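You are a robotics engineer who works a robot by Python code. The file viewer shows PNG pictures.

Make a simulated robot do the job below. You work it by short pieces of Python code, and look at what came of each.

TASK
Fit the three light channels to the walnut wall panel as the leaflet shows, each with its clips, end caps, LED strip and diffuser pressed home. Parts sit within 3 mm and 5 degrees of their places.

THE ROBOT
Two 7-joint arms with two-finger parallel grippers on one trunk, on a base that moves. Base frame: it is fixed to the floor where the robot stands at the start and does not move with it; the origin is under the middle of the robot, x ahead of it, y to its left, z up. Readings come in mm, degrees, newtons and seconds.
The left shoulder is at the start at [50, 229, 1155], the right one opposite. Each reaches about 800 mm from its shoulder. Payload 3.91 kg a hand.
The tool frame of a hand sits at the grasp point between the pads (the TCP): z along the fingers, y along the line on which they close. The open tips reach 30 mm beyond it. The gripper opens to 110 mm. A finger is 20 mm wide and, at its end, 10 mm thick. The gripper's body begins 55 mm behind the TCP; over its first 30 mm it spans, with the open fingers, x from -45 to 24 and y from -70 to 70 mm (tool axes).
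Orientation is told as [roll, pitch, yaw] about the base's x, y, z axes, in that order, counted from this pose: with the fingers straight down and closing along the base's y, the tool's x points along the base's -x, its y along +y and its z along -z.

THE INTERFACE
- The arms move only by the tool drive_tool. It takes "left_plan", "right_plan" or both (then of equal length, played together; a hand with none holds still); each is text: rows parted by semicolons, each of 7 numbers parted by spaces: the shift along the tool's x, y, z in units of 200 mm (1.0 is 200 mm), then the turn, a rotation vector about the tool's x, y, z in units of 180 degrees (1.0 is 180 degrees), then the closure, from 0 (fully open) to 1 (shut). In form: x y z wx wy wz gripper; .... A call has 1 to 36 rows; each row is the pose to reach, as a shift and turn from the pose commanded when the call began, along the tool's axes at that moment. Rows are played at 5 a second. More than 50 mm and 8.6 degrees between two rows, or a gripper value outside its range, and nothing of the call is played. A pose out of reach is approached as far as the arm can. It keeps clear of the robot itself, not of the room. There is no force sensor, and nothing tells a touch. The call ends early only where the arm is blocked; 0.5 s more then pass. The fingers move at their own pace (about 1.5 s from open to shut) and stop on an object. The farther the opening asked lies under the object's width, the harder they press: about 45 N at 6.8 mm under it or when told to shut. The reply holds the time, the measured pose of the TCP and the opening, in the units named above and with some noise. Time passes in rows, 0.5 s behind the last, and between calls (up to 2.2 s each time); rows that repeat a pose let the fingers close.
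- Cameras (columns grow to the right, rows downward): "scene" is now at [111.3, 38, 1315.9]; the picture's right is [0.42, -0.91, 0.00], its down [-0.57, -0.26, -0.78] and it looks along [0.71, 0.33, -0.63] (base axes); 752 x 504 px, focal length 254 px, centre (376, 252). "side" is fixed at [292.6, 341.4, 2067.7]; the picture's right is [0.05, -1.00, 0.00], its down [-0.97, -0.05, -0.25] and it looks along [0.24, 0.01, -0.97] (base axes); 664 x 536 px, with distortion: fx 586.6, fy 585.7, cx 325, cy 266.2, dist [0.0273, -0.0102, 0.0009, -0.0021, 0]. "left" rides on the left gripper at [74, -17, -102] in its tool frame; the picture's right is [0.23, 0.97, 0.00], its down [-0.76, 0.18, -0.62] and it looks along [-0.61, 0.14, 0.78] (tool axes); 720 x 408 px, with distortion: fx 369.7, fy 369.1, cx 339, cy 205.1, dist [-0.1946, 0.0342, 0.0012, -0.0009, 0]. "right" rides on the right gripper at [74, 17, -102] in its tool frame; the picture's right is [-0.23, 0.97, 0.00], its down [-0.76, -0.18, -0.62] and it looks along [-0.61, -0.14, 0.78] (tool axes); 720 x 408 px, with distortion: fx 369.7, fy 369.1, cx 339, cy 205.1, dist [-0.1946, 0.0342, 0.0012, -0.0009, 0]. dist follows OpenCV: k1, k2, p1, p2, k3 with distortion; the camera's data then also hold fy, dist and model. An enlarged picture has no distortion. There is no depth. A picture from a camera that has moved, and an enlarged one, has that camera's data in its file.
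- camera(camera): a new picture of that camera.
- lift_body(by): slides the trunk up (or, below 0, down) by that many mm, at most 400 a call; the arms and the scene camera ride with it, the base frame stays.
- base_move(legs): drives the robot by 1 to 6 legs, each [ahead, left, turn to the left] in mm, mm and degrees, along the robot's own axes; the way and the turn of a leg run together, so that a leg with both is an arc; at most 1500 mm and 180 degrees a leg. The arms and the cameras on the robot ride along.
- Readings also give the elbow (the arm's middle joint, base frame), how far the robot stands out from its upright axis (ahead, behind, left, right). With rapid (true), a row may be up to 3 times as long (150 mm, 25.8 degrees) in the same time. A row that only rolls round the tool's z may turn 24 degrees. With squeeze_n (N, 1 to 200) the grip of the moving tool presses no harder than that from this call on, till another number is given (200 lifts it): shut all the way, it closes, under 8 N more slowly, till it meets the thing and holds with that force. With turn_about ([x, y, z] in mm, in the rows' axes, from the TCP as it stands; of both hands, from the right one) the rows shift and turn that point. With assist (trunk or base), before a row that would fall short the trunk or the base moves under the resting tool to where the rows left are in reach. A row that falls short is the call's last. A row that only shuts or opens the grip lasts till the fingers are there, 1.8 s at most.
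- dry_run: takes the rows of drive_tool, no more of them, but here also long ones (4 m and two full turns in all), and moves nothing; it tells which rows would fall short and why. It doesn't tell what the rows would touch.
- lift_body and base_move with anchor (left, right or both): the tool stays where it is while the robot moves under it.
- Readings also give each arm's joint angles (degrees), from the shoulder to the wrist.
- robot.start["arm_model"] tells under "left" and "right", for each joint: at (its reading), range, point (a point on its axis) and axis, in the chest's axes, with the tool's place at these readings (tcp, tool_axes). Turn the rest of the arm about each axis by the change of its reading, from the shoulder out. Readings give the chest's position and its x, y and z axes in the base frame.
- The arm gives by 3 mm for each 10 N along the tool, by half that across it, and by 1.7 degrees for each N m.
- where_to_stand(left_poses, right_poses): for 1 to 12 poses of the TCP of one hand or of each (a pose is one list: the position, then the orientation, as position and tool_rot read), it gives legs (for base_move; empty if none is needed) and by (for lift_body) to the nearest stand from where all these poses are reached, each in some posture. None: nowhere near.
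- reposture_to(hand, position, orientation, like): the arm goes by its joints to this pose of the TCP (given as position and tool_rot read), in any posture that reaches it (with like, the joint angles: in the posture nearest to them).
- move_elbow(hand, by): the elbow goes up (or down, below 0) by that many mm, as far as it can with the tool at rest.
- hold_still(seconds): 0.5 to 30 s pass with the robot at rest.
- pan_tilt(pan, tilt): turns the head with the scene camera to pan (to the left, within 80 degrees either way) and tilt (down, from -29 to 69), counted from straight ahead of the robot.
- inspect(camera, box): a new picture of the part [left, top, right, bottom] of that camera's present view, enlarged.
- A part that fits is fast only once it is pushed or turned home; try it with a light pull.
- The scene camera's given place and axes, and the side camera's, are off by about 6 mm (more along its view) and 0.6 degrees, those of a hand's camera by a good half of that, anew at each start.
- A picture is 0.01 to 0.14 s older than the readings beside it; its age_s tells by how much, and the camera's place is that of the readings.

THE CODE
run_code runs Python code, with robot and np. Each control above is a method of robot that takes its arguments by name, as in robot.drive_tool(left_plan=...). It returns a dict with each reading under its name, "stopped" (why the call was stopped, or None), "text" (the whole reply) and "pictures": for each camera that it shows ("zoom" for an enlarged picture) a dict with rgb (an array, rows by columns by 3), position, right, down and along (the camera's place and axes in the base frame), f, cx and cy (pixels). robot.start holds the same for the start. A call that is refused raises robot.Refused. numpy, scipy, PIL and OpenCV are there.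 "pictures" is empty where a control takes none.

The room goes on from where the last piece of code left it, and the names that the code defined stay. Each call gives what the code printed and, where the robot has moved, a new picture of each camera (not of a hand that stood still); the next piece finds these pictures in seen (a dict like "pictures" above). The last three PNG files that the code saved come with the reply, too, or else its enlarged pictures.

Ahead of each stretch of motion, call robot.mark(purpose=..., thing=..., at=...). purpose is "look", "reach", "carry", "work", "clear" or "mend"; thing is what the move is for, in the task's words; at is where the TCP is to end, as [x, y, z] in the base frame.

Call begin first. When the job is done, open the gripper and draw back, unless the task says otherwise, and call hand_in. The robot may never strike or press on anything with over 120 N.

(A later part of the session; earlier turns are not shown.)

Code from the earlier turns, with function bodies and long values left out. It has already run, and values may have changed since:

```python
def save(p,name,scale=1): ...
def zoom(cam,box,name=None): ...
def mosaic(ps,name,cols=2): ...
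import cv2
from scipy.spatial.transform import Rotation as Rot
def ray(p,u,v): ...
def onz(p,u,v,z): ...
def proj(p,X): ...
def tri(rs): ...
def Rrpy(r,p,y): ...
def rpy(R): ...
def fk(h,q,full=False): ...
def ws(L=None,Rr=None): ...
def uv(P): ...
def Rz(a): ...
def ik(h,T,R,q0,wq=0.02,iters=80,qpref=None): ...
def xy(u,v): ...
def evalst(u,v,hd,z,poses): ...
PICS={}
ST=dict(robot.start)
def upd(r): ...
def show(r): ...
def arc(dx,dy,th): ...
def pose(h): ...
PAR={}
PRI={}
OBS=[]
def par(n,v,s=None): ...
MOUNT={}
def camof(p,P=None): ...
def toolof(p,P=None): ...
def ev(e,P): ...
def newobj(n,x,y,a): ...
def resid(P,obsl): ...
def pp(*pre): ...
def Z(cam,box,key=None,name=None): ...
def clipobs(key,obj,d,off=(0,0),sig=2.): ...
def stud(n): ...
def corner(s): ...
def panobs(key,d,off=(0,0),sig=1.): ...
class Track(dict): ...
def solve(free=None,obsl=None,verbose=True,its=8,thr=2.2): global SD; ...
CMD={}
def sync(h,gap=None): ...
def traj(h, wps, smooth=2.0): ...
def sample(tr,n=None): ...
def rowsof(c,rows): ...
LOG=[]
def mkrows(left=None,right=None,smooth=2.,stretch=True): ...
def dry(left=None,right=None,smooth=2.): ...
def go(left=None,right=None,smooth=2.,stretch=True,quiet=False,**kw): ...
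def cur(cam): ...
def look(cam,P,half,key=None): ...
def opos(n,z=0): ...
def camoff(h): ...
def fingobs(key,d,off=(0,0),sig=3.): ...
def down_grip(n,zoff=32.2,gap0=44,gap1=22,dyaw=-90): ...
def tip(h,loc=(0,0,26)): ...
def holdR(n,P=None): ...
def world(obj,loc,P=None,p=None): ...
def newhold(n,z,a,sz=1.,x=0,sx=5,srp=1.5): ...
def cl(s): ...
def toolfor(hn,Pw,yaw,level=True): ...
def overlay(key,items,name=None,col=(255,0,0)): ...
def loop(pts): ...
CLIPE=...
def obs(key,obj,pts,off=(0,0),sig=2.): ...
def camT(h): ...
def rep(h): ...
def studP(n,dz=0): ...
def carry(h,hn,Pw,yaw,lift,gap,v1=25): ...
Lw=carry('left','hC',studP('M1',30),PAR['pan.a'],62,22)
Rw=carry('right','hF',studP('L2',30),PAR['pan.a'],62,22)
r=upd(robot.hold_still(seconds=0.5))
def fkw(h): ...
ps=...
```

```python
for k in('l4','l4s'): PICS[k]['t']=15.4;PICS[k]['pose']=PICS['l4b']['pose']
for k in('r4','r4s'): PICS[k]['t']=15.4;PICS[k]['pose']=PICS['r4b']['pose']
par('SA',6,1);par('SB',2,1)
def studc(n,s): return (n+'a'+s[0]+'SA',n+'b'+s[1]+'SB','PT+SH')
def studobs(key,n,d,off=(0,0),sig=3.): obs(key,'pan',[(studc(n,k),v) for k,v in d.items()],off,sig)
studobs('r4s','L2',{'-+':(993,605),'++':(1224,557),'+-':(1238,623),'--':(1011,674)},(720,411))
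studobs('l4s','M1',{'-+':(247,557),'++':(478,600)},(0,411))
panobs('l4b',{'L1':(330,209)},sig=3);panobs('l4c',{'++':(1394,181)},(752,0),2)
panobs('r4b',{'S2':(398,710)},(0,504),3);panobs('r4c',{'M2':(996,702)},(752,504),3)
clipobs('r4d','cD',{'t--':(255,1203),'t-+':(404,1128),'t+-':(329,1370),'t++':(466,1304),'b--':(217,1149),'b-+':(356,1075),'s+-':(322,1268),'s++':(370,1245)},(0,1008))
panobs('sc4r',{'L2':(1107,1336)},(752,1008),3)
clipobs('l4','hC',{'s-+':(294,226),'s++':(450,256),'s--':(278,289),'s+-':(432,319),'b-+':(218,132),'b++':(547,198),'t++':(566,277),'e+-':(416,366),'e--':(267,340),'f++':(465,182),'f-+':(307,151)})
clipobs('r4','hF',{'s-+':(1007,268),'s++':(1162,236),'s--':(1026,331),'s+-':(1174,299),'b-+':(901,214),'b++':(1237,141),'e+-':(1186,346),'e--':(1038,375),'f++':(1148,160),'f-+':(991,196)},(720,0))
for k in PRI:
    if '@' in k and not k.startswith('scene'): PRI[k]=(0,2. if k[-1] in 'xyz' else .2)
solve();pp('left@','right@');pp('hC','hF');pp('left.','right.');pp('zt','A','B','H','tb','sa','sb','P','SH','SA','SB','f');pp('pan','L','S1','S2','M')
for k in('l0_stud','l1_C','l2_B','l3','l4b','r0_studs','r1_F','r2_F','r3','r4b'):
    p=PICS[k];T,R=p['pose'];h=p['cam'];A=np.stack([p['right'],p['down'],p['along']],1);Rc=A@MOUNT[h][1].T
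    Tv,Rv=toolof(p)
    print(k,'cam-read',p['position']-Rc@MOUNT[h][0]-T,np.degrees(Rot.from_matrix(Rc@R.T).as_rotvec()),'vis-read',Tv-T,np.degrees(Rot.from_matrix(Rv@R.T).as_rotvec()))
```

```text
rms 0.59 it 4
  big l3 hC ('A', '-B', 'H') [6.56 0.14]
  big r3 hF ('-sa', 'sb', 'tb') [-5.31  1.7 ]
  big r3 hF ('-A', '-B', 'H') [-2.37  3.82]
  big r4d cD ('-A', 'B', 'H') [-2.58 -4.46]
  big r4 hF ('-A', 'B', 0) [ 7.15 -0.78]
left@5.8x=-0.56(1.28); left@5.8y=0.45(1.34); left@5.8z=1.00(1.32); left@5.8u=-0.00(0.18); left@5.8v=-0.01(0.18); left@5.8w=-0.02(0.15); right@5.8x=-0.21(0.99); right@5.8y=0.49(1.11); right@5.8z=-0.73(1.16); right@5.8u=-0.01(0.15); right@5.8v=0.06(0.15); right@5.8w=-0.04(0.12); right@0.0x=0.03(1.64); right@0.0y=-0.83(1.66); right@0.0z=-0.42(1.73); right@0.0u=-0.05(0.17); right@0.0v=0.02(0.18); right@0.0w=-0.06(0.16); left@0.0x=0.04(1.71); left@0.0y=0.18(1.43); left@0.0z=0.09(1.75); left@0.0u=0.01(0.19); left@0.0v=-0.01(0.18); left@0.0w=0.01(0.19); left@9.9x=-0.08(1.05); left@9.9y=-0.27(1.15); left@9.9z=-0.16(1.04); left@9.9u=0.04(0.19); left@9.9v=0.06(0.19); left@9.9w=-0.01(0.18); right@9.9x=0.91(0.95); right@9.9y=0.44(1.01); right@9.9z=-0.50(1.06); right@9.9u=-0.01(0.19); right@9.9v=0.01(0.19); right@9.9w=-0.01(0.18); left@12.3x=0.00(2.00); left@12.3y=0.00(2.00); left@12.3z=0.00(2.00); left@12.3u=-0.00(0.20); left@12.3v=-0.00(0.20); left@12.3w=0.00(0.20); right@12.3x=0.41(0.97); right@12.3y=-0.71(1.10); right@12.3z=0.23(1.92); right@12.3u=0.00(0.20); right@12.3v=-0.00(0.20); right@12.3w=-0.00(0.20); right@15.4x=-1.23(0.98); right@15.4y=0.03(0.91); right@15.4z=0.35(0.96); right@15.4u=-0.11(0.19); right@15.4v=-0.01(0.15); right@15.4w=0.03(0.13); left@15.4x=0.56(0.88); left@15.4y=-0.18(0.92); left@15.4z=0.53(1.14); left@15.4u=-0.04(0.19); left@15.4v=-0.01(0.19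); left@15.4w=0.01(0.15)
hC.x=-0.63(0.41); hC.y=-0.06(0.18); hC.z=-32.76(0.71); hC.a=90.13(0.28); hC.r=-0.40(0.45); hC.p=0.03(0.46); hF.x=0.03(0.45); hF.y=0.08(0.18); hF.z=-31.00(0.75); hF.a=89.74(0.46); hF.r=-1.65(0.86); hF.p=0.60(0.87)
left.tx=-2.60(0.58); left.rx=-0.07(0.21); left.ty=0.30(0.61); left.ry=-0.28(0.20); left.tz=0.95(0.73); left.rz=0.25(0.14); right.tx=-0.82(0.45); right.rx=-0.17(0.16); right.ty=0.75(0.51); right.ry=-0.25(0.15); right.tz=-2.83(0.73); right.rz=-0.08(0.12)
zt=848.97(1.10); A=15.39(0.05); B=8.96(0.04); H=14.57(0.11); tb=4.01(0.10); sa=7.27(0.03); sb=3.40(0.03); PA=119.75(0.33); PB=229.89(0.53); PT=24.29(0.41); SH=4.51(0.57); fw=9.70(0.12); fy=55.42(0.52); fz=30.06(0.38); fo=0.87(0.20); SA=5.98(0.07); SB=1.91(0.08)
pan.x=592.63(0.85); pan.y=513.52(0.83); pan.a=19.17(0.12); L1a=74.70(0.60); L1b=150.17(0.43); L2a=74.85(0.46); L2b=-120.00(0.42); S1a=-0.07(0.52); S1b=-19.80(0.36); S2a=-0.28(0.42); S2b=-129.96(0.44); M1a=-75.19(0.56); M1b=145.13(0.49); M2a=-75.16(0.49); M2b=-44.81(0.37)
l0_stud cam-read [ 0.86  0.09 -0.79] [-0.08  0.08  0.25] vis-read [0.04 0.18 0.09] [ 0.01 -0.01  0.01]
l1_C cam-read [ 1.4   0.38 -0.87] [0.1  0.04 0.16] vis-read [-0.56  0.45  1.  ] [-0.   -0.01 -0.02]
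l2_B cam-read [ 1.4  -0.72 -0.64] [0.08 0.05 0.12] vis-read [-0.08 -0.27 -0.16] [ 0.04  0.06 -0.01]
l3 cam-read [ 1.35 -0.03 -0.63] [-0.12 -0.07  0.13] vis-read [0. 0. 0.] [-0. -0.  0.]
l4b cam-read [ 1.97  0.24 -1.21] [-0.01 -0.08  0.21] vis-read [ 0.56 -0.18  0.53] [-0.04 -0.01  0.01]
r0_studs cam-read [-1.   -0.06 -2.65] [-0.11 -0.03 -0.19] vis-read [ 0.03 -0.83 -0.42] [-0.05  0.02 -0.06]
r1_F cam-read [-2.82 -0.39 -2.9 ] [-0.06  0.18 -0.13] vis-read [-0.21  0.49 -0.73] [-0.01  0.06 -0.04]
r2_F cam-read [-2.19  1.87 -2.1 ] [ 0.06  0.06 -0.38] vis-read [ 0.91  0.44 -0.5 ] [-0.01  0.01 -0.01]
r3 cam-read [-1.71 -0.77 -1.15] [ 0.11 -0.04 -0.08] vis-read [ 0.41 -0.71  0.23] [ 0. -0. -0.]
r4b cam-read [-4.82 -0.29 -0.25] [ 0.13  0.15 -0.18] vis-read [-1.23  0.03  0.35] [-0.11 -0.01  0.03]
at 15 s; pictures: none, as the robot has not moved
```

```python
for n,v in dict(L1a=75,L1b=150,L2a=75,L2b=-120,S1a=0,S1b=-20,S2a=0,S2b=-130,M1a=-75,M1b=145,M2a=-75,M2b=-45,PA=120,PB=230,PT=24).items(): PRI[n]=(v,0.15)
for k in PRI:
    if '@' in k and not k.startswith('scene'): PRI[k]=(0,0.8 if k[-1] in 'xyz' else .1)
OBS[:]=[o for o in OBS if not((o[0]=='l3' and o[2]==('A','-B','H')) or (o[0]=='r4' and o[2]==('-A','B',0)))]
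exec(r'''
def obs(key,obj,pts,off=(0,0),sig=2.):
    p=PICS[key];k='%s@%s'%(p['cam'],p['t'])
    if p['cam']!='side' and k+'x' not in PAR:
        st,sr=(0.8,0.1) if p['cam']!='scene' else (1.,0.15)
        for a in 'xyz': par(k+a,0,st)
        for a in 'uvw': par(k+a,0,sr)
    for loc,px in pts: OBS.append((key,obj,loc,np.array(px,float)-off,sig))
def vsync(h):
    # take the picture-refined pose as the present one
    sync(h);k='%s@%s'%(h,ST['time_s'])
    if k+'x' in PAR:
        CMD[h][:3]+=[PAR[k+a] for a in 'xyz'];CMD[h][5]+=PAR[k+'w']
def near(w,h):
    w=np.array(w,float);w[5]+=360*np.round((CMD[h][5]-w[5])/360);return w
''')
solve();pp('left@15','right@15','hC','hF','zt','SH','pan','left.','right.')
vsync('left');vsync('right')
wl=near(toolfor('hC',studP('M1',PAR['SH']+2.5),PAR['pan.a'],False),'left');wr=near(toolfor('hF',studP('L2',PAR['SH']+2.5),PAR['pan.a'],False),'right')
print(wl,wr)
Lw=[(*wl,22,10)];Rw=[(*wr,22,10)]
wl2=wl.copy();wl2[2]-=15
r=dry([(*wl2,22,10)],Rw)
```

```text
rms 0.56 it 4
  big r3 hF ('-sa', 'sb', 'tb') [-4.96  1.46]
  big r4d cD ('-A', 'B', 'H') [-2.61 -4.64]
left.tx=-2.65(0.42); left.rx=-0.10(0.14); left.ty=0.24(0.47); left.ry=-0.25(0.13); left.tz=1.00(0.65); left.rz=0.27(0.10); right.tx=-0.67(0.30); right.rx=-0.11(0.11); right.ty=0.90(0.40); right.ry=-0.32(0.09); right.tz=-2.62(0.67); right.rz=-0.04(0.08); zt=849.06(0.70); SH=4.47(0.28); pan.x=592.64(0.37); pan.y=513.56(0.45); pan.a=19.13(0.07); hC.x=-0.68(0.38); hC.y=-0.05(0.18); hC.z=-32.60(0.67); hC.a=90.17(0.26); hC.r=-0.49(0.44); hC.p=-0.08(0.44); hF.x=0.28(0.42); hF.y=0.05(0.17); hF.z=-31.38(0.71); hF.a=89.70(0.45); hF.r=-1.55(0.86); hF.p=0.31(0.88); right@15.4x=-1.06(0.39); right@15.4y=-0.15(0.44); right@15.4z=0.13(0.48); right@15.4u=-0.04(0.10); right@15.4v=-0.00(0.08); right@15.4w=0.01(0.07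); left@15.4x=0.74(0.42); left@15.4y=-0.11(0.42); left@15.4z=0.34(0.56); left@15.4u=-0.01(0.10); left@15.4v=-0.02(0.10); left@15.4w=0.01(0.09)
[474.48 625.36 912.66   0.     0.   -71.04] [702.72 424.93 911.45   0.     0.   -70.57]
7 rows: left hand would fall short: row 2, 3, 4, 5, 6, 7 (row 2: joint 1, 2 at its end (1 is at the shoulder); short by 6.0 mm and 0.0 degrees; another posture of the arm reaches the last pose; with assist the robot looks for a place from which the rows are in reach)
at 15 s; pictures: scene, side
```

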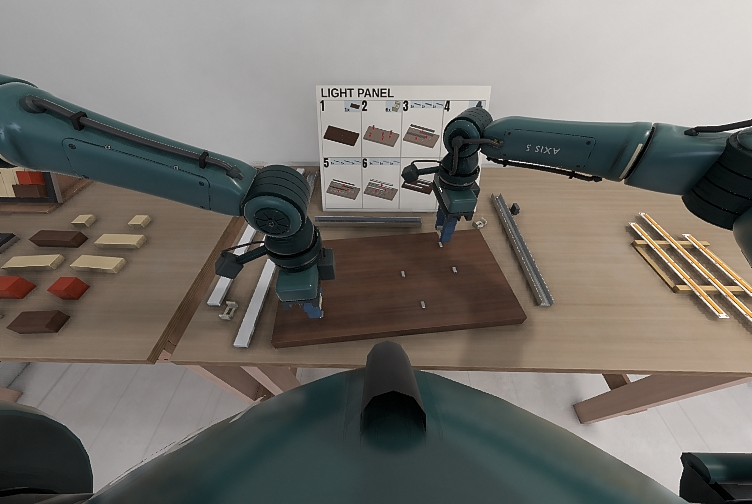

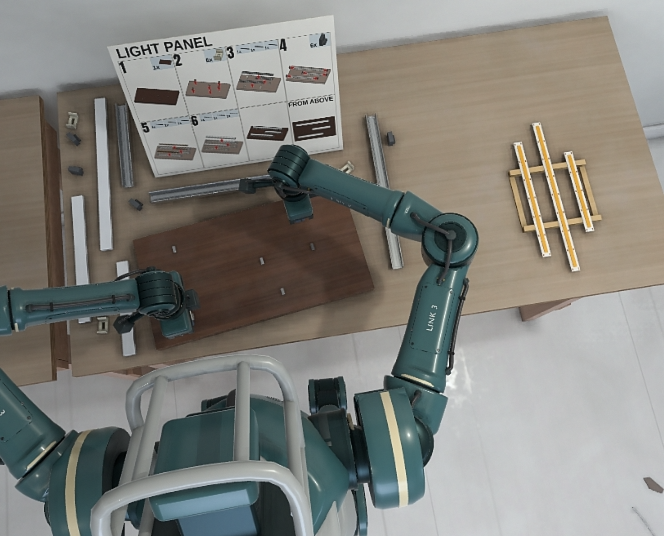

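```python
def chest(): return np.array(ST['chest position']),np.array(ST['chest axes']).T
def ikw(h,w,q0):
    c,C=chest();return ik(h,C.T@(np.array(w[:3])-c),C.T@Rrpy(*w[3:6]),q0)
w=wl.copy();w[2]=1020
qa,e,m,el=ikw('left',w,ST['left_joint angles']);print(qa,e,m)
qb,e,m,el=ikw('left',w,[86,39,-97,126,82,-84,4]);print(qb,e,m)
c,C=chest()
for s in np.linspace(0,1,9):
    T,R=fk('left',qa+(qb-qa)*s);print(c+C@T,rpy(C@R))
```

```text
[-52.94 147.    61.92 124.43 113.25 -68.86  -3.98] 2.741630202233481 0.0
[106.4   37.83 -96.05 124.42 102.99 -86.14   1.77] 1.5602528436134425e-13 19.577432379067517
[ 474.91  626.53 1020.51] [ -0.03  -0.24 -70.72]
[ 485.29  752.15 1058.81] [  7.87   0.38 -49.95]
[ 458.7   836.46 1075.15] [  7.53  -6.01 -33.14]
[ 435.82  865.87 1059.04] [ -0.39 -13.48 -22.66]
[ 439.79  842.23 1031.89] [-11.   -19.22 -19.98]
[ 461.64  780.   1017.78] [-18.24 -22.85 -26.29]
[ 477.73  703.71 1019.5 ] [-17.86 -22.98 -40.71]
[ 477.81  643.39 1022.45] [-10.4  -16.   -58.27]
[ 474.48  625.36 1020.  ] [  0.     0.   -71.04]
at 15 s; pictures: none, as the robot has not moved
```

```python
c=CMD['left']
robot.mark(purpose='carry',thing='clips to their studs on the wall panel',at=[float(v) for v in wr[:3]])
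r=go([(c[0]-2,c[1]+4,978,0,0,c[5],22,20)],Rw,smooth=1.5)
ps=[look('right',tip('right',(0,0,30)),12,'r5'),look('scene',studP('L2',8),20,'sc5')]
hz=world('hF',(0,0,0),None,PICS['r5']);print(hz-studP('L2'))
ps.append(overlay('r5',[('hF',CLIPE),('pan',loop([studc('L2',s) for s in('++','+-','--','-+')]))]))
mosaic(ps,'a.png')
```

```text
t16.9 left cmd [470.24 633.59 978.     0.     0.   -71.19] gap 29.9 | meas-cmd [-1.24  1.91  0.  ] [0.   0.2  0.39] cam-cmd [-0.08  0.93 -1.88] [-0.18  0.33  0.63] q [-62, 145, 64, 127, 104, -70, 0]
t16.9 right cmd [702.72 424.93 911.45   0.     0.   -70.57] gap 29.6 | meas-cmd [-0.42 -2.23 -0.75] [ 0.2   0.3  -0.03] cam-cmd [-1.82 -1.79 -1.27] [ 0.21  0.28 -0.14] q [91, 30, -100, 85, -88, 80, -43]
[-0.37 -2.04  6.22]
at 17 s; pictures: scene, right, left, side, a.png
```

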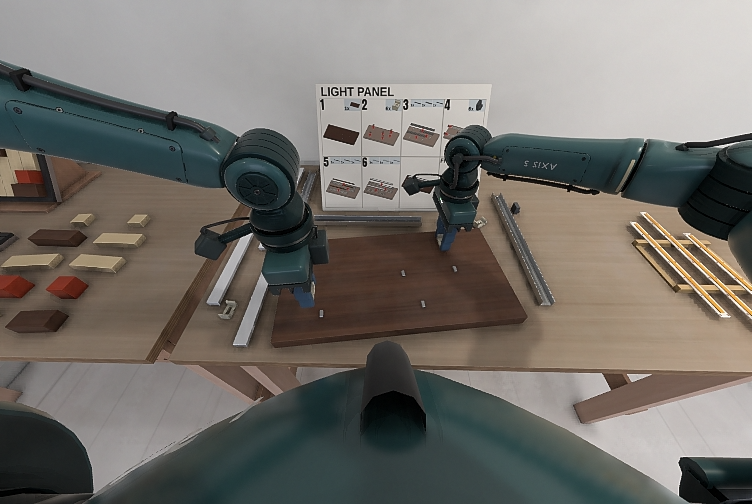

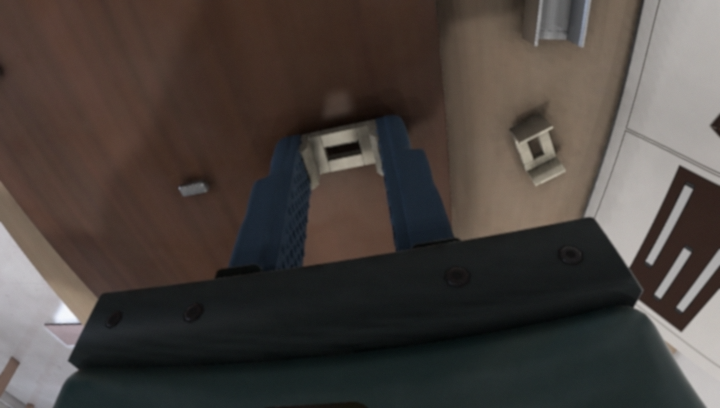

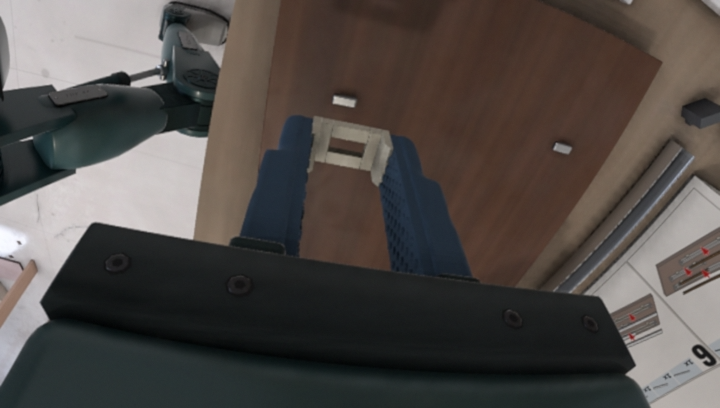

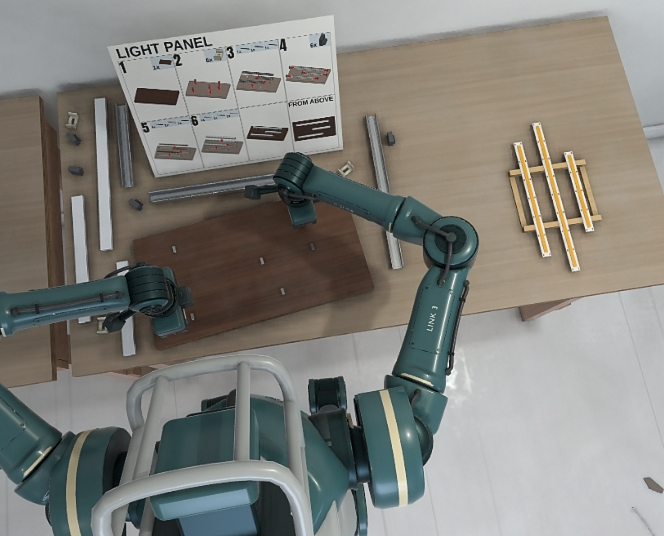

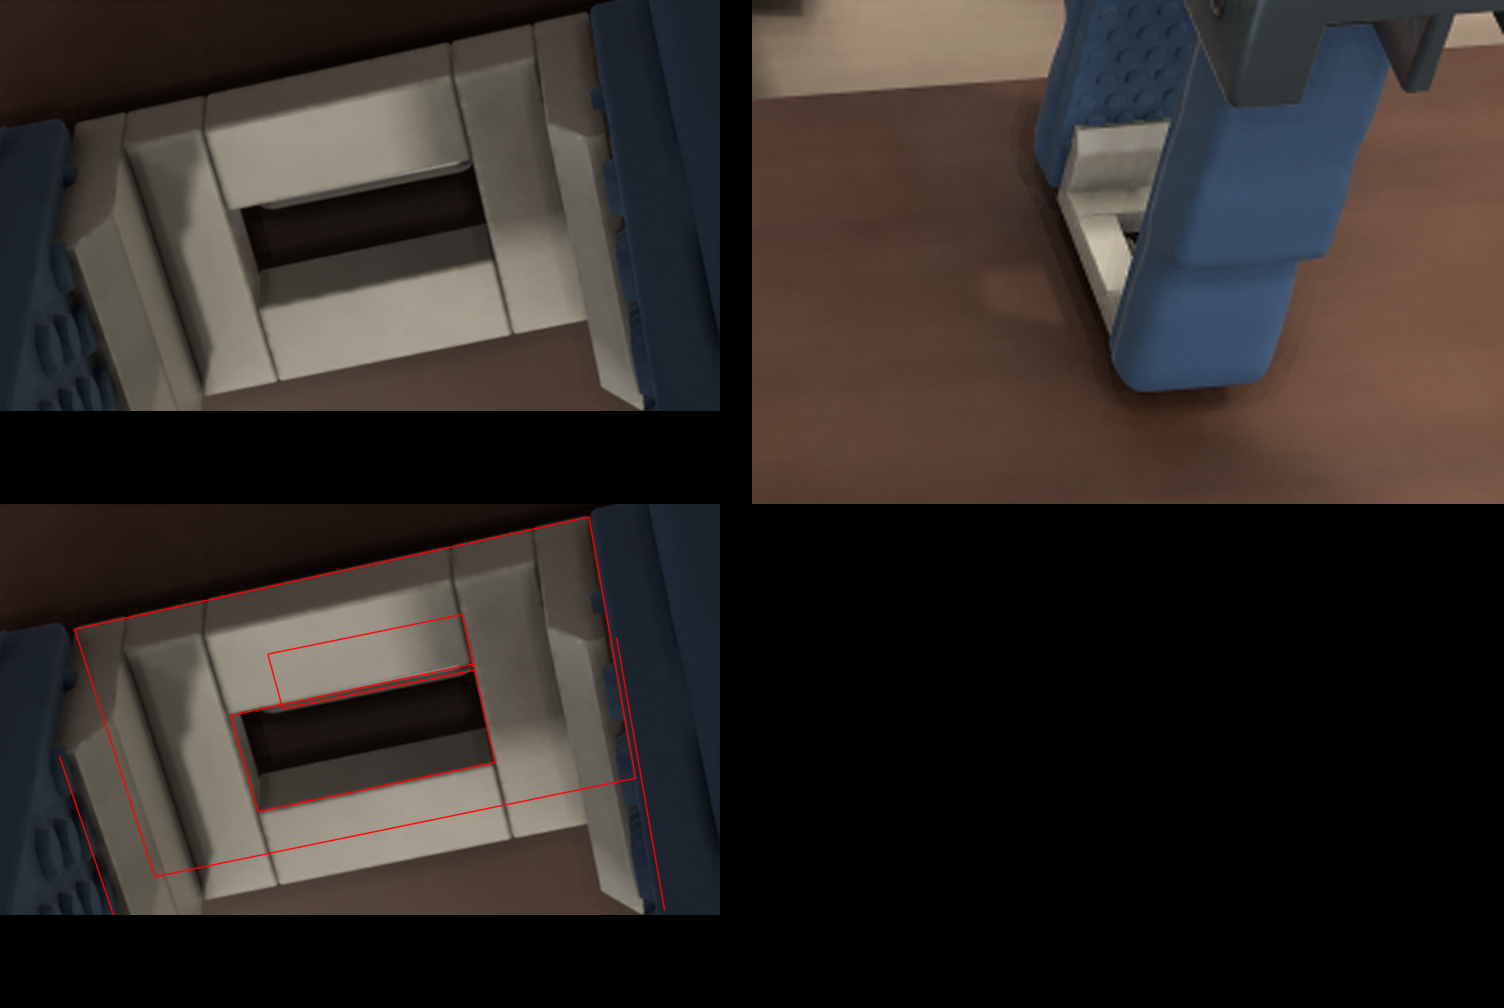

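```python
def heldpos(h,hn,loc=(0,0,0)): return world(hn,loc,None,{'pose':pose(h),'cam':h,'t':ST['time_s']})
def pan_xy(d): return Rz(-PAR['pan.a'])@np.array(d)
def nudge(h,d,gap=None,v=5,dyaw=0,**kw):
    c=CMD[h].copy();c[:3]+=d;c[5]+=dyaw
    if gap is not None:c[6]=gap
    return go(**{h:[(*c,v)]},smooth=0.5,**kw)
e=studP('L2',PAR['SH']+1)-heldpos('right','hF');print(e)
r=nudge('right',e+[-0.2,0,0])
print('err',pan_xy(heldpos('right','hF')-studP('L2')))
ps=[look('right',tip('right',(0,0,30)),12,'r6')]
ps.append(overlay('r6',[('hF',CLIPE),('pan',loop([studc('L2',s) for s in('++','+-','--','-+')]))]))
mosaic(ps,'a.png')
```

```text
[ 0.37  2.04 -0.75]
t17.3 right cmd [702.89 426.96 910.69   0.     0.   -70.57] gap 29.6 | meas-cmd [-0.09 -3.56  0.81] [ 0.2   0.3  -0.03] cam-cmd [-2.96 -0.96 -2.06] [ 0.18  0.32 -0.05] q [91, 30, -100, 84, -88, 80, -43]
err [-0.31 -1.3   7.02]
at 17 s; pictures: scene, side, a.png
```

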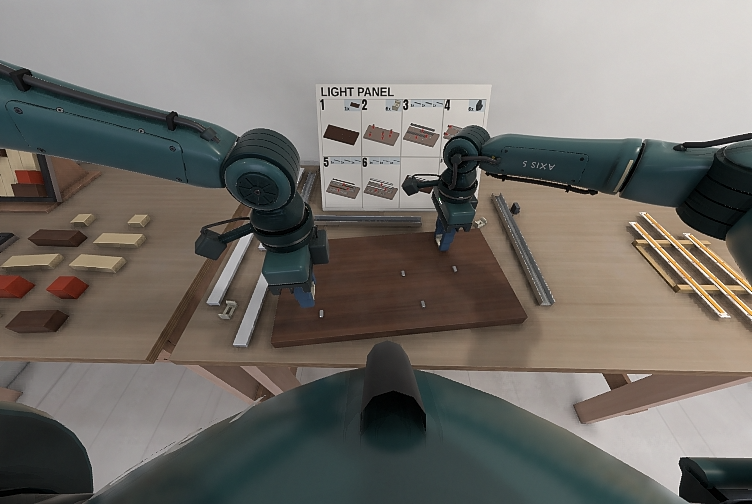

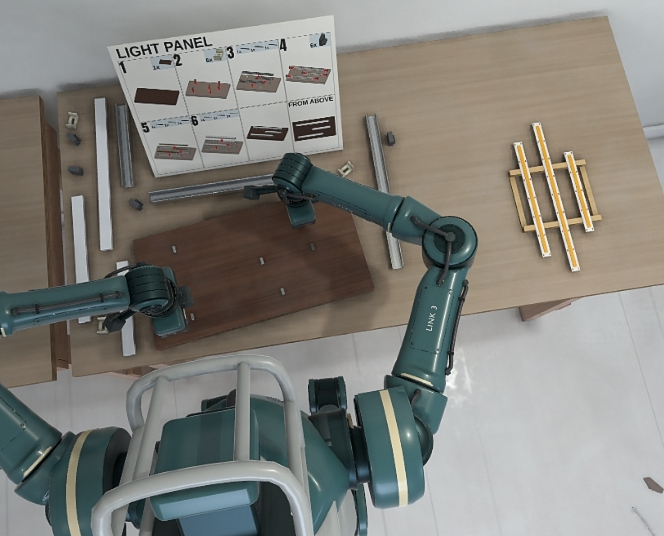

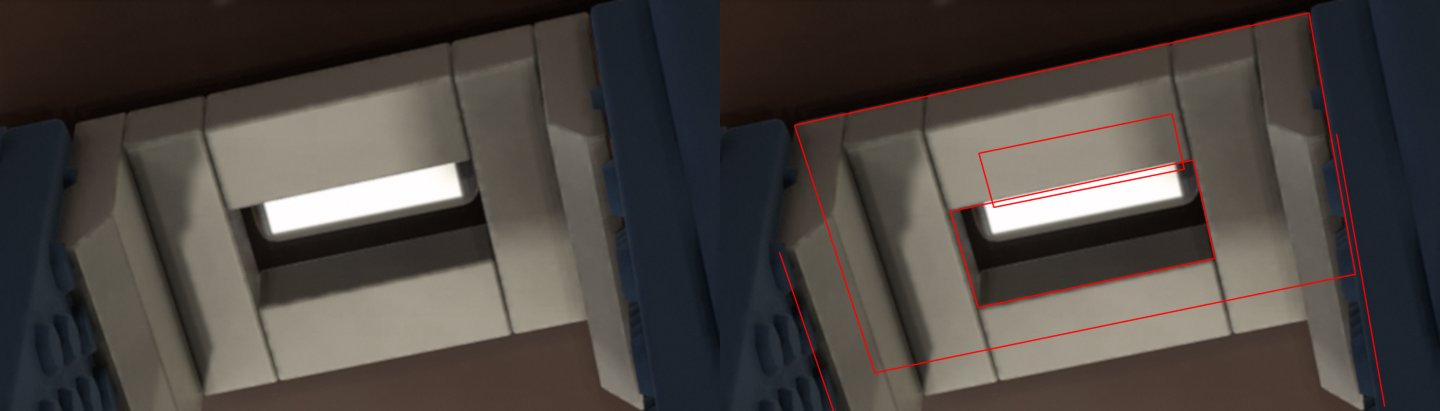

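```python
robot.mark(purpose='work',thing='clip, pressed home on its stud',at=[float(v) for v in toolfor('hF',studP('L2'),PAR['pan.a'],False)[:3]])
c=CMD['right'].copy();c[2]-=11.5
r=go(right=[(*c,3),('wait',1)],smooth=0.5)
print('err',pan_xy(heldpos('right','hF')-studP('L2')))
ps=[look('right',tip('right',(0,0,30)),12,'r7'),look('scene',studP('L2',8),20,'sc7')]
ps.append(overlay('r7',[('hF',CLIPE),('pan',loop([studc('L2',s) for s in('++','+-','--','-+')]))]))
mosaic(ps,'a.png')
```

```text
t18.6 right cmd [702.89 426.96 899.19   0.     0.   -70.57] gap 29.6 | meas-cmd [-1.39 -1.56  8.31] [ 0.3   0.3  -0.03] cam-cmd [-2.35 -1.26  6.04] [ 0.31  0.45 -0.09] q [90, 30, -100, 84, -89, 79, -43]
err [-0.83  1.01  3.02]
at 19 s; pictures: scene, right, side, a.png
```

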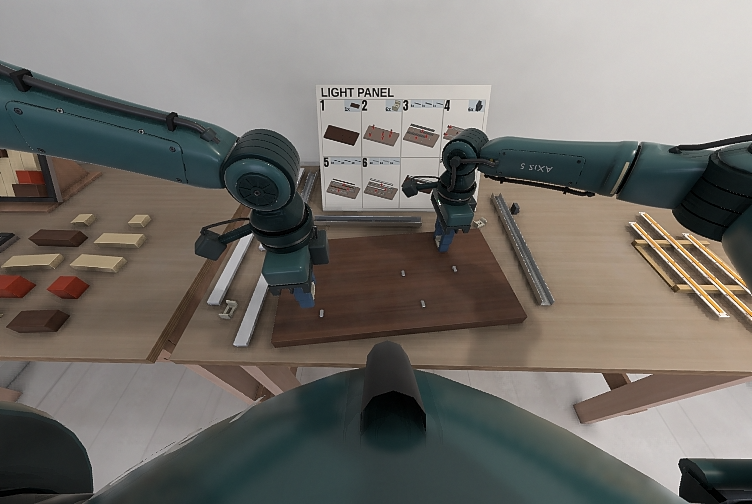

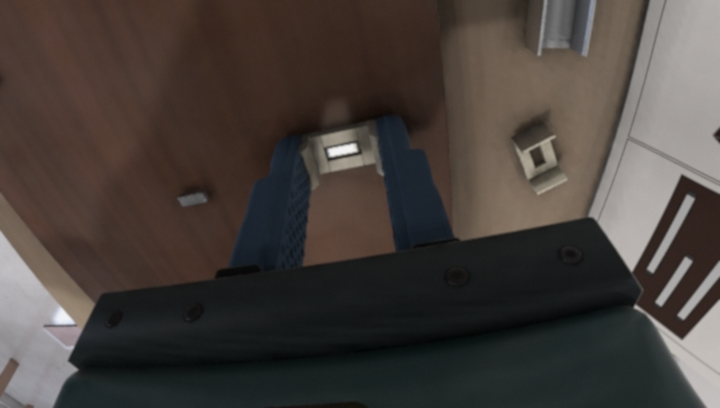

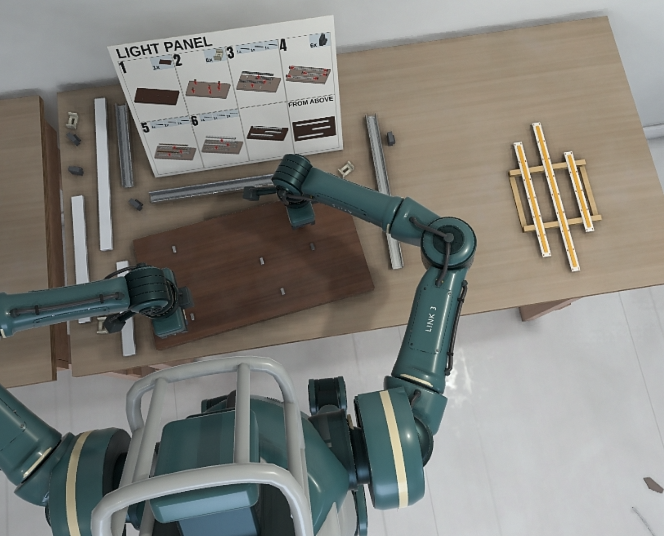

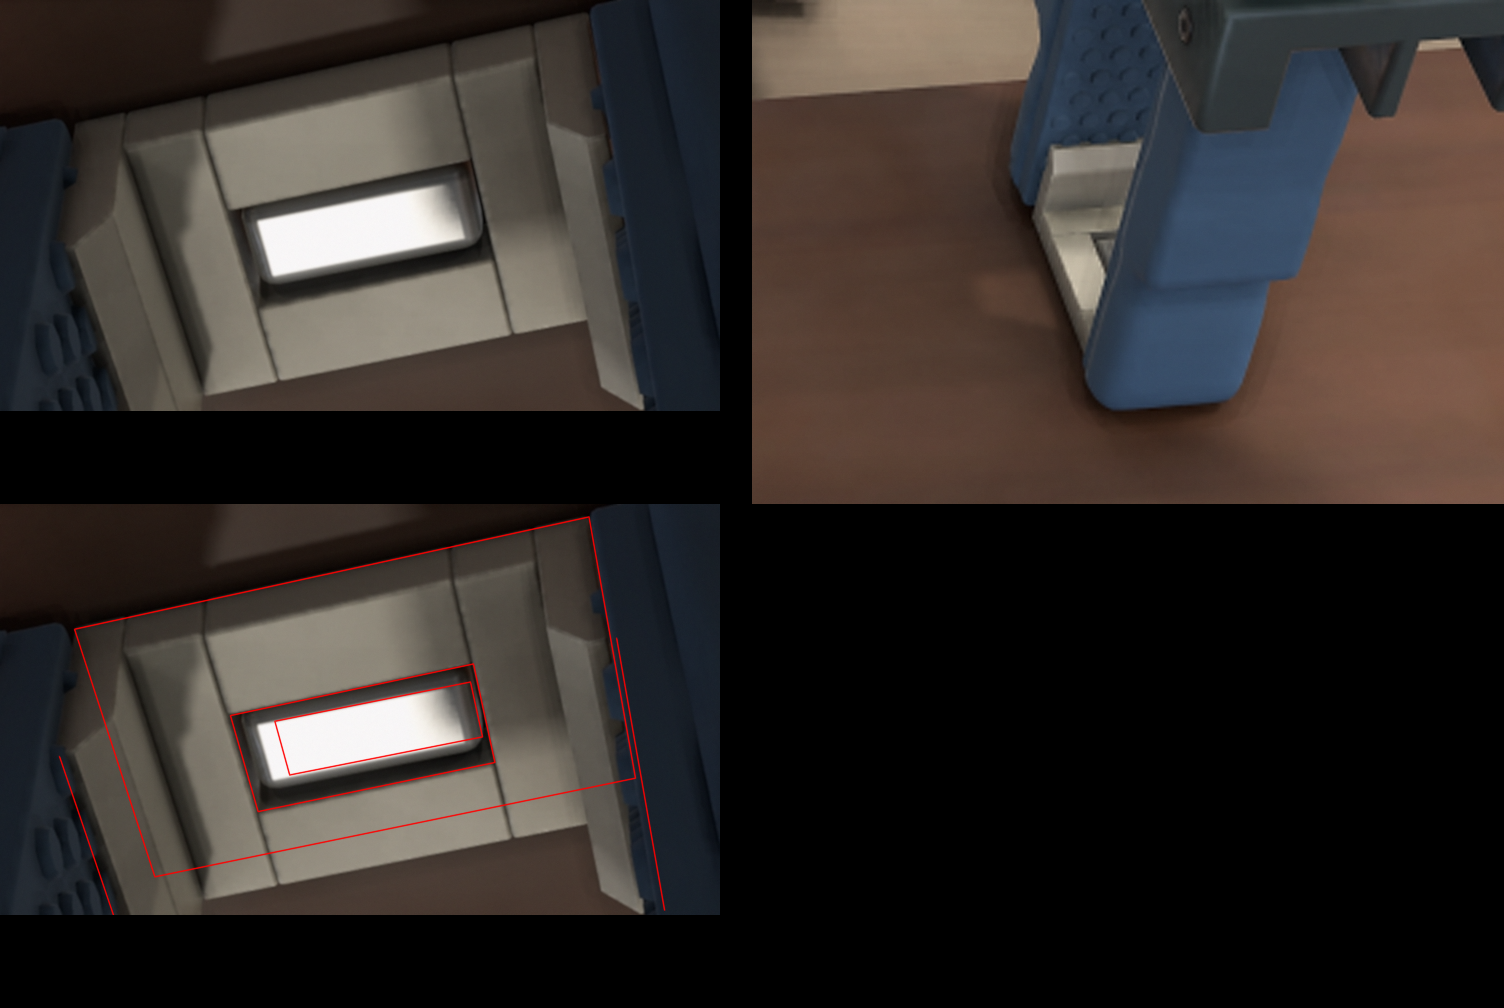

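```python
def flat(p,thr=None):
    g=cv2.GaussianBlur(p['rgb'].astype(np.float32).mean(2),(0,0),1);return g
def shift(p,q,box):
    # shift of the patch box of picture p in picture q (px)
    a=flat(p);b=flat(q);x0,y0,x1,y1=box
    m=cv2.matchTemplate(b,a[y0:y1,x0:x1],cv2.TM_CCOEFF_NORMED);_,mx,_,(x,y)=cv2.minMaxLoc(m)
    def sub(l,c,r): return 0.5*(l-r)/(l-2*c+r)
    try: dx=sub(m[y,x-1],m[y,x],m[y,x+1]);dy=sub(m[y-1,x],m[y,x],m[y+1,x])
    except Exception: dx=dy=0
    return np.array([x+dx-x0,y+dy-y0,mx])
BX=[165,170,225,215]
a0=Z('right',BX,'r7b')
c=CMD['right'].copy();c[2]-=4
r=go(right=[(*c,3),('wait',1)],smooth=0.5)
a1=Z('right',BX,'r8b');print('S2 shift px',shift(a0,a1,(150,100,500,330)),'px/mm',a0['f']/170)
ps=[look('right',tip('right',(0,0,30)),12,'r8'),look('scene',studP('L2',8),20,'sc8'),a0,a1]
mosaic(ps,'a.png')
```

```text
t19.3 right cmd [702.89 426.96 895.19   0.     0.   -70.57] gap 29.6 | meas-cmd [-1.39 -1.46 12.31] [0.2  0.2  0.07] cam-cmd [-2.26 -1.15 10.1 ] [ 0.23  0.42 -0.08] q [90, 30, -100, 84, -89, 79, -43]
S2 shift px [ 0.29 -1.27  1.  ] px/mm 18.901764705882353
at 19 s; pictures: scene, side, a.png
```

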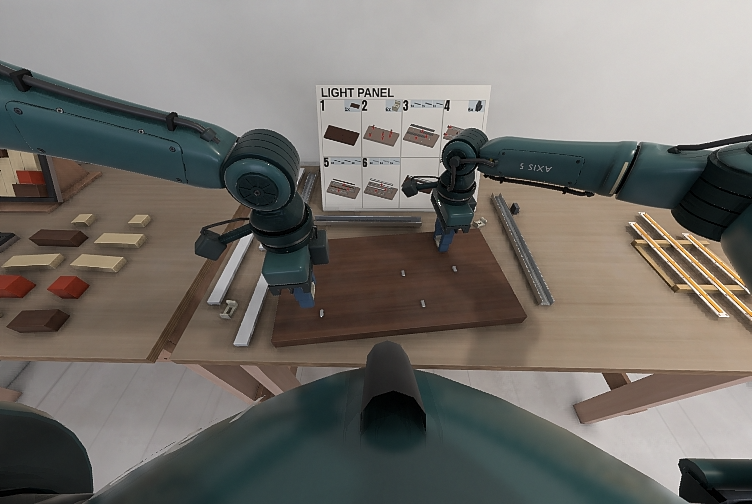

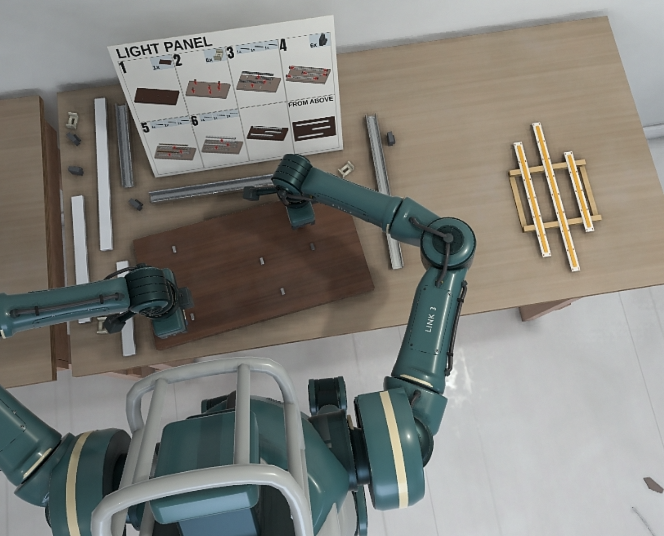

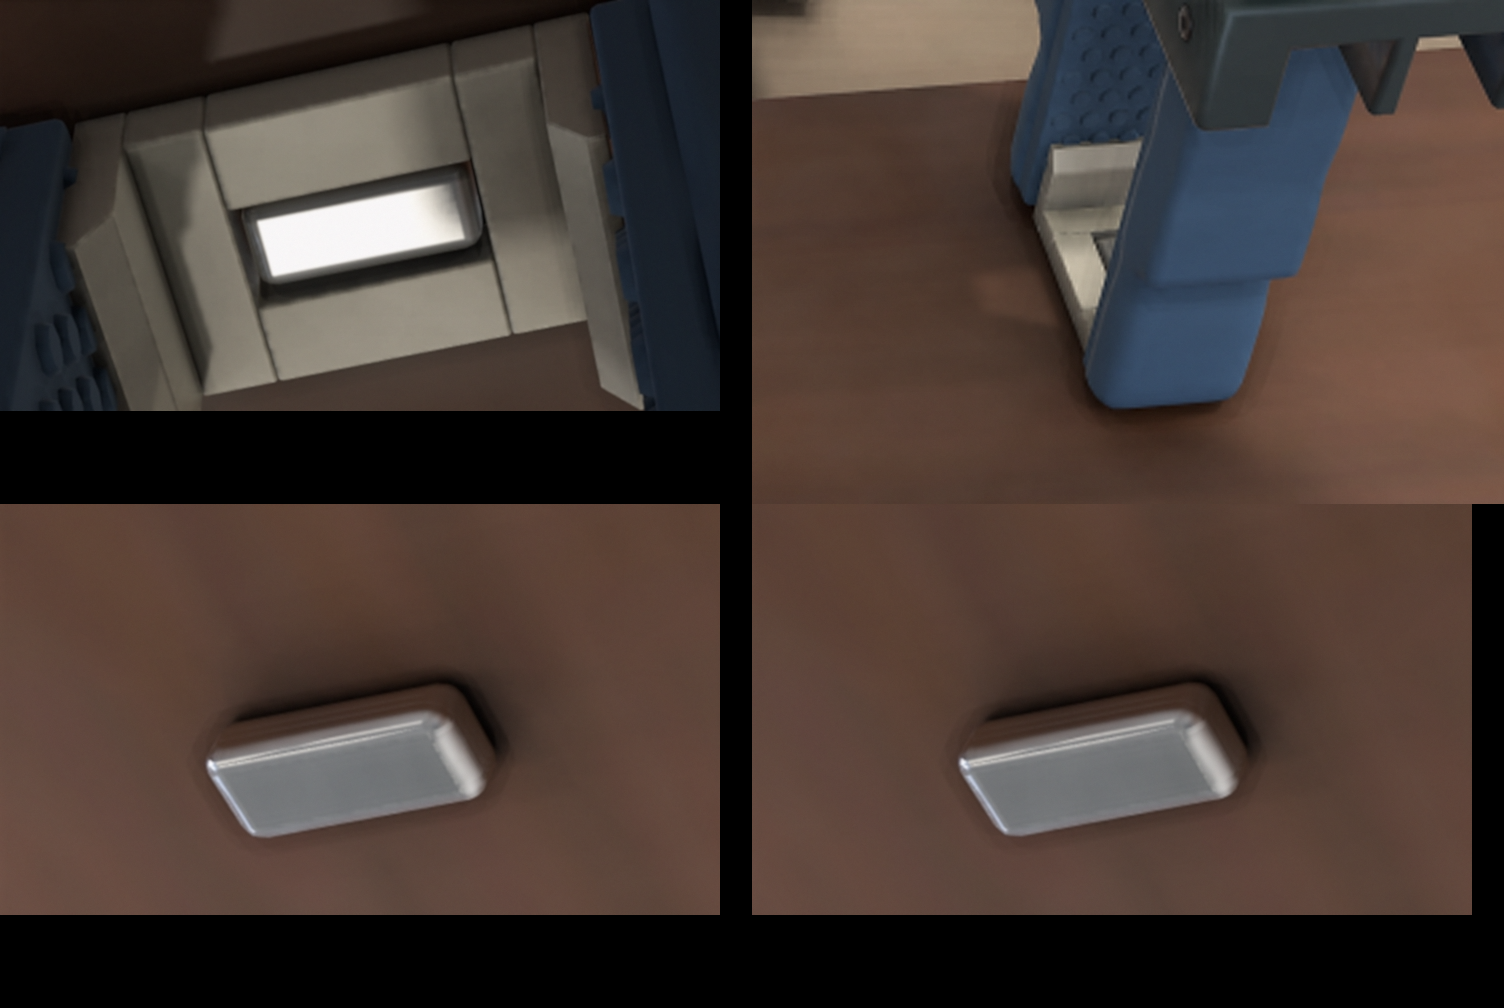

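```python
c=CMD['right'].copy();c[2]+=14.3
r=go(right=[(*c,6),('wait',1)],smooth=0.5)
a2=Z('right',BX,'r9b');print('S2 shift px',shift(a0,a2,(150,100,500,330)))
ps=[look('right',tip('right',(0,0,30)),12,'r9'),a2]
mosaic(ps,'a.png')
```

```text
t20.2 right cmd [702.89 426.96 909.49   0.     0.   -70.57] gap 29.6 | meas-cmd [-1.29 -1.46 -1.99] [0.1  0.2  0.07] cam-cmd [-2.94 -0.3  -3.93] [ 0.19  0.29 -0.06] q [90, 30, -100, 84, -89, 80, -43]
S2 shift px [ 1.31 -4.06  1.  ]
at 20 s; pictures: scene, side, a.png
```

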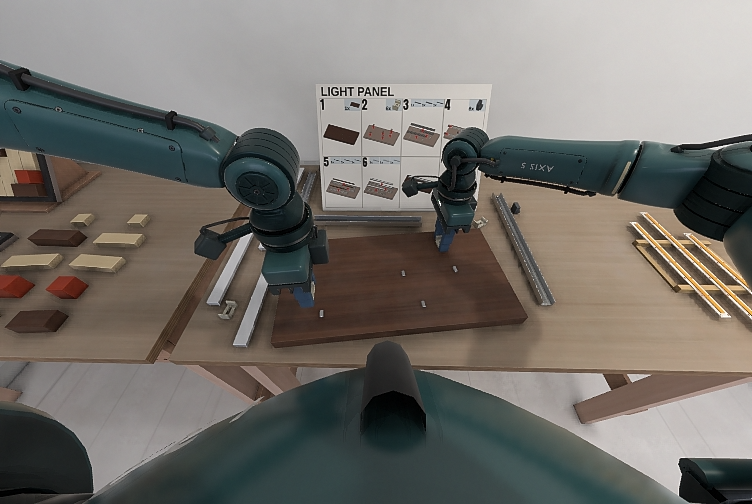

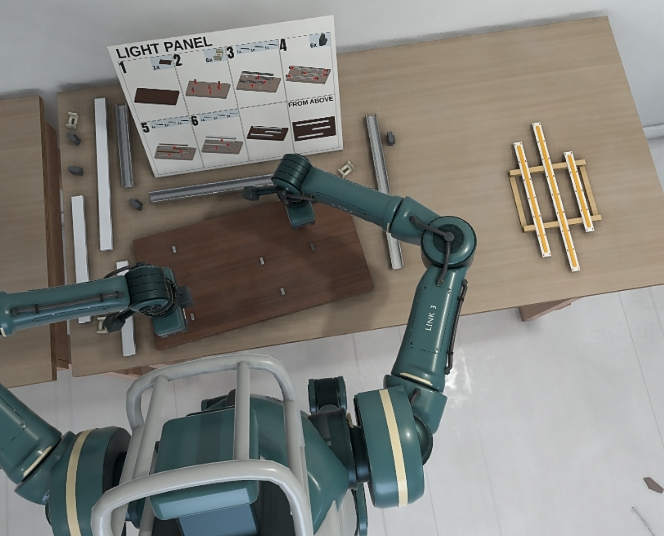

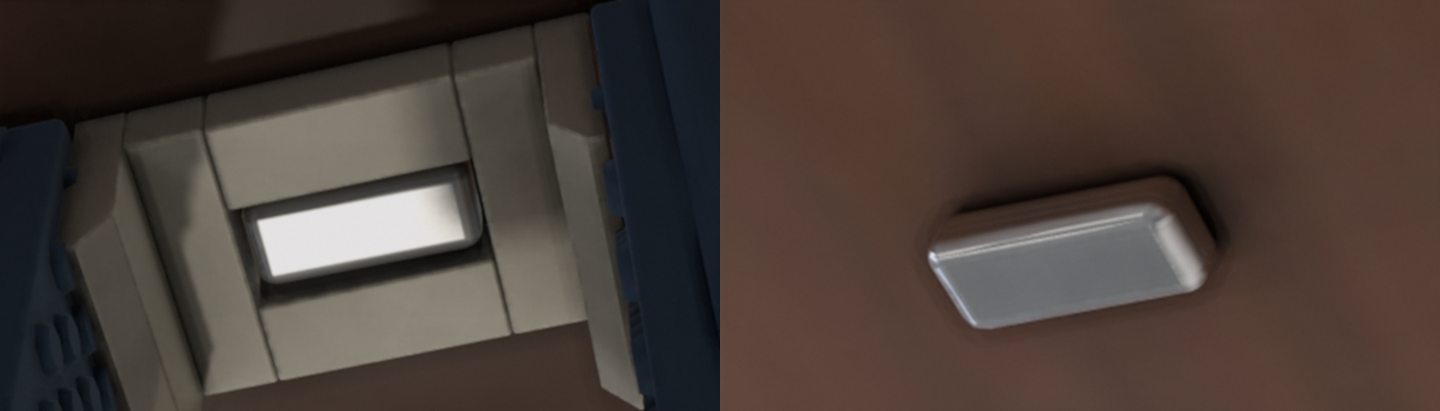

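```python
def pcl(n,s):
    l=cl(s);f=lambda e:(e if str(e).startswith('-') else '+'+str(e))
    return (n+'a'+f(l[0]),n+'b'+f(l[1]),'PT'+f(l[2]))
def pclipobs(key,n,d,off=(0,0),sig=2.5): obs(key,'pan',[(pcl(n,k),v) for k,v in d.items()],off,sig)
d={'s-+':(231,209),'s++':(470,161),'s--':(261,307),'s+-':(495,258),'b-+':(77,123),'b++':(588,13),'e+-':(512,335),'e--':(279,380),'f++':(452,43),'f-+':(206,96)}
clipobs('r7','hF',d,sig=3);pclipobs('r7','L2',d,sig=4)
studobs('r7','L2',{'-+':(257,220),'++':(458,180),'+-':(470,238),'--':(273,278)},sig=4)
panobs('r7b',{'S2':(348,781)},(0,504),4)
for k in PRI:
    if '@' in k and not k.startswith('scene'): PRI[k]=(0,1.1 if k[-1] in 'xyz' else .12)
solve();pp('hF','zt','SH','tb','pan','right.')
def tilted(P,yaw,pitch,ztip):
    # TCP pose with the tip centre over P at height ztip
    R=Rrpy(0,pitch,yaw);return np.r_[np.array([P[0],P[1],ztip])-30*R[:,2],0,pitch,yaw]
c=CMD['right'].copy();c[2]-=2
w=near(tilted(opos('cD'),PAR['cD.a']-90,15,PAR['zt']+45),'right')
Rw=[(*c[:6],44),('wait',2),(c[0],c[1],c[2]+30,*c[3:6],44,20),(w[0],w[1],w[2]+12,*w[3:],44),(*w,44,15)]
robot.mark(purpose='reach',thing='next clip',at=[float(v) for v in w[:3]])
r=go(right=Rw,smooth=1.5)
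ps=[look('right',opos('cD',7),22,'r10'),look('scene',studP('L2',8),20,'sc10')]
mosaic(ps,'a.png')
```

```text
rms 0.56 it 4
  big r3 hF ('-sa', 'sb', 'tb') [-4.87  1.34]
  big r4d cD ('-A', 'B', 'H') [-2.47 -4.51]
right.tx=-0.64(0.33); right.rx=-0.13(0.12); right.ty=0.84(0.42); right.ry=-0.32(0.10); right.tz=-2.72(0.68); right.rz=-0.05(0.09); zt=849.49(0.74); tb=4.05(0.09); SH=3.93(0.20); pan.x=592.53(0.44); pan.y=513.60(0.50); pan.a=19.14(0.08); hF.x=0.34(0.41); hF.y=0.08(0.17); hF.z=-31.54(0.70); hF.a=89.81(0.39); hF.r=-1.21(0.76); hF.p=0.33(0.77)
t23.7 right cmd [ 800.9   415.95  923.47    0.     15.   -139.77] gap 43.6 | meas-cmd [ 1.4  -2.75  2.13] [-0.3   0.1  -0.23] cam-cmd [-1.78 -2.77 -0.33] [-0.39  0.13 -0.43] q [88, 31, -97, 70, -92, 67, 13]
at 24 s; pictures: scene, right, side, a.png
```

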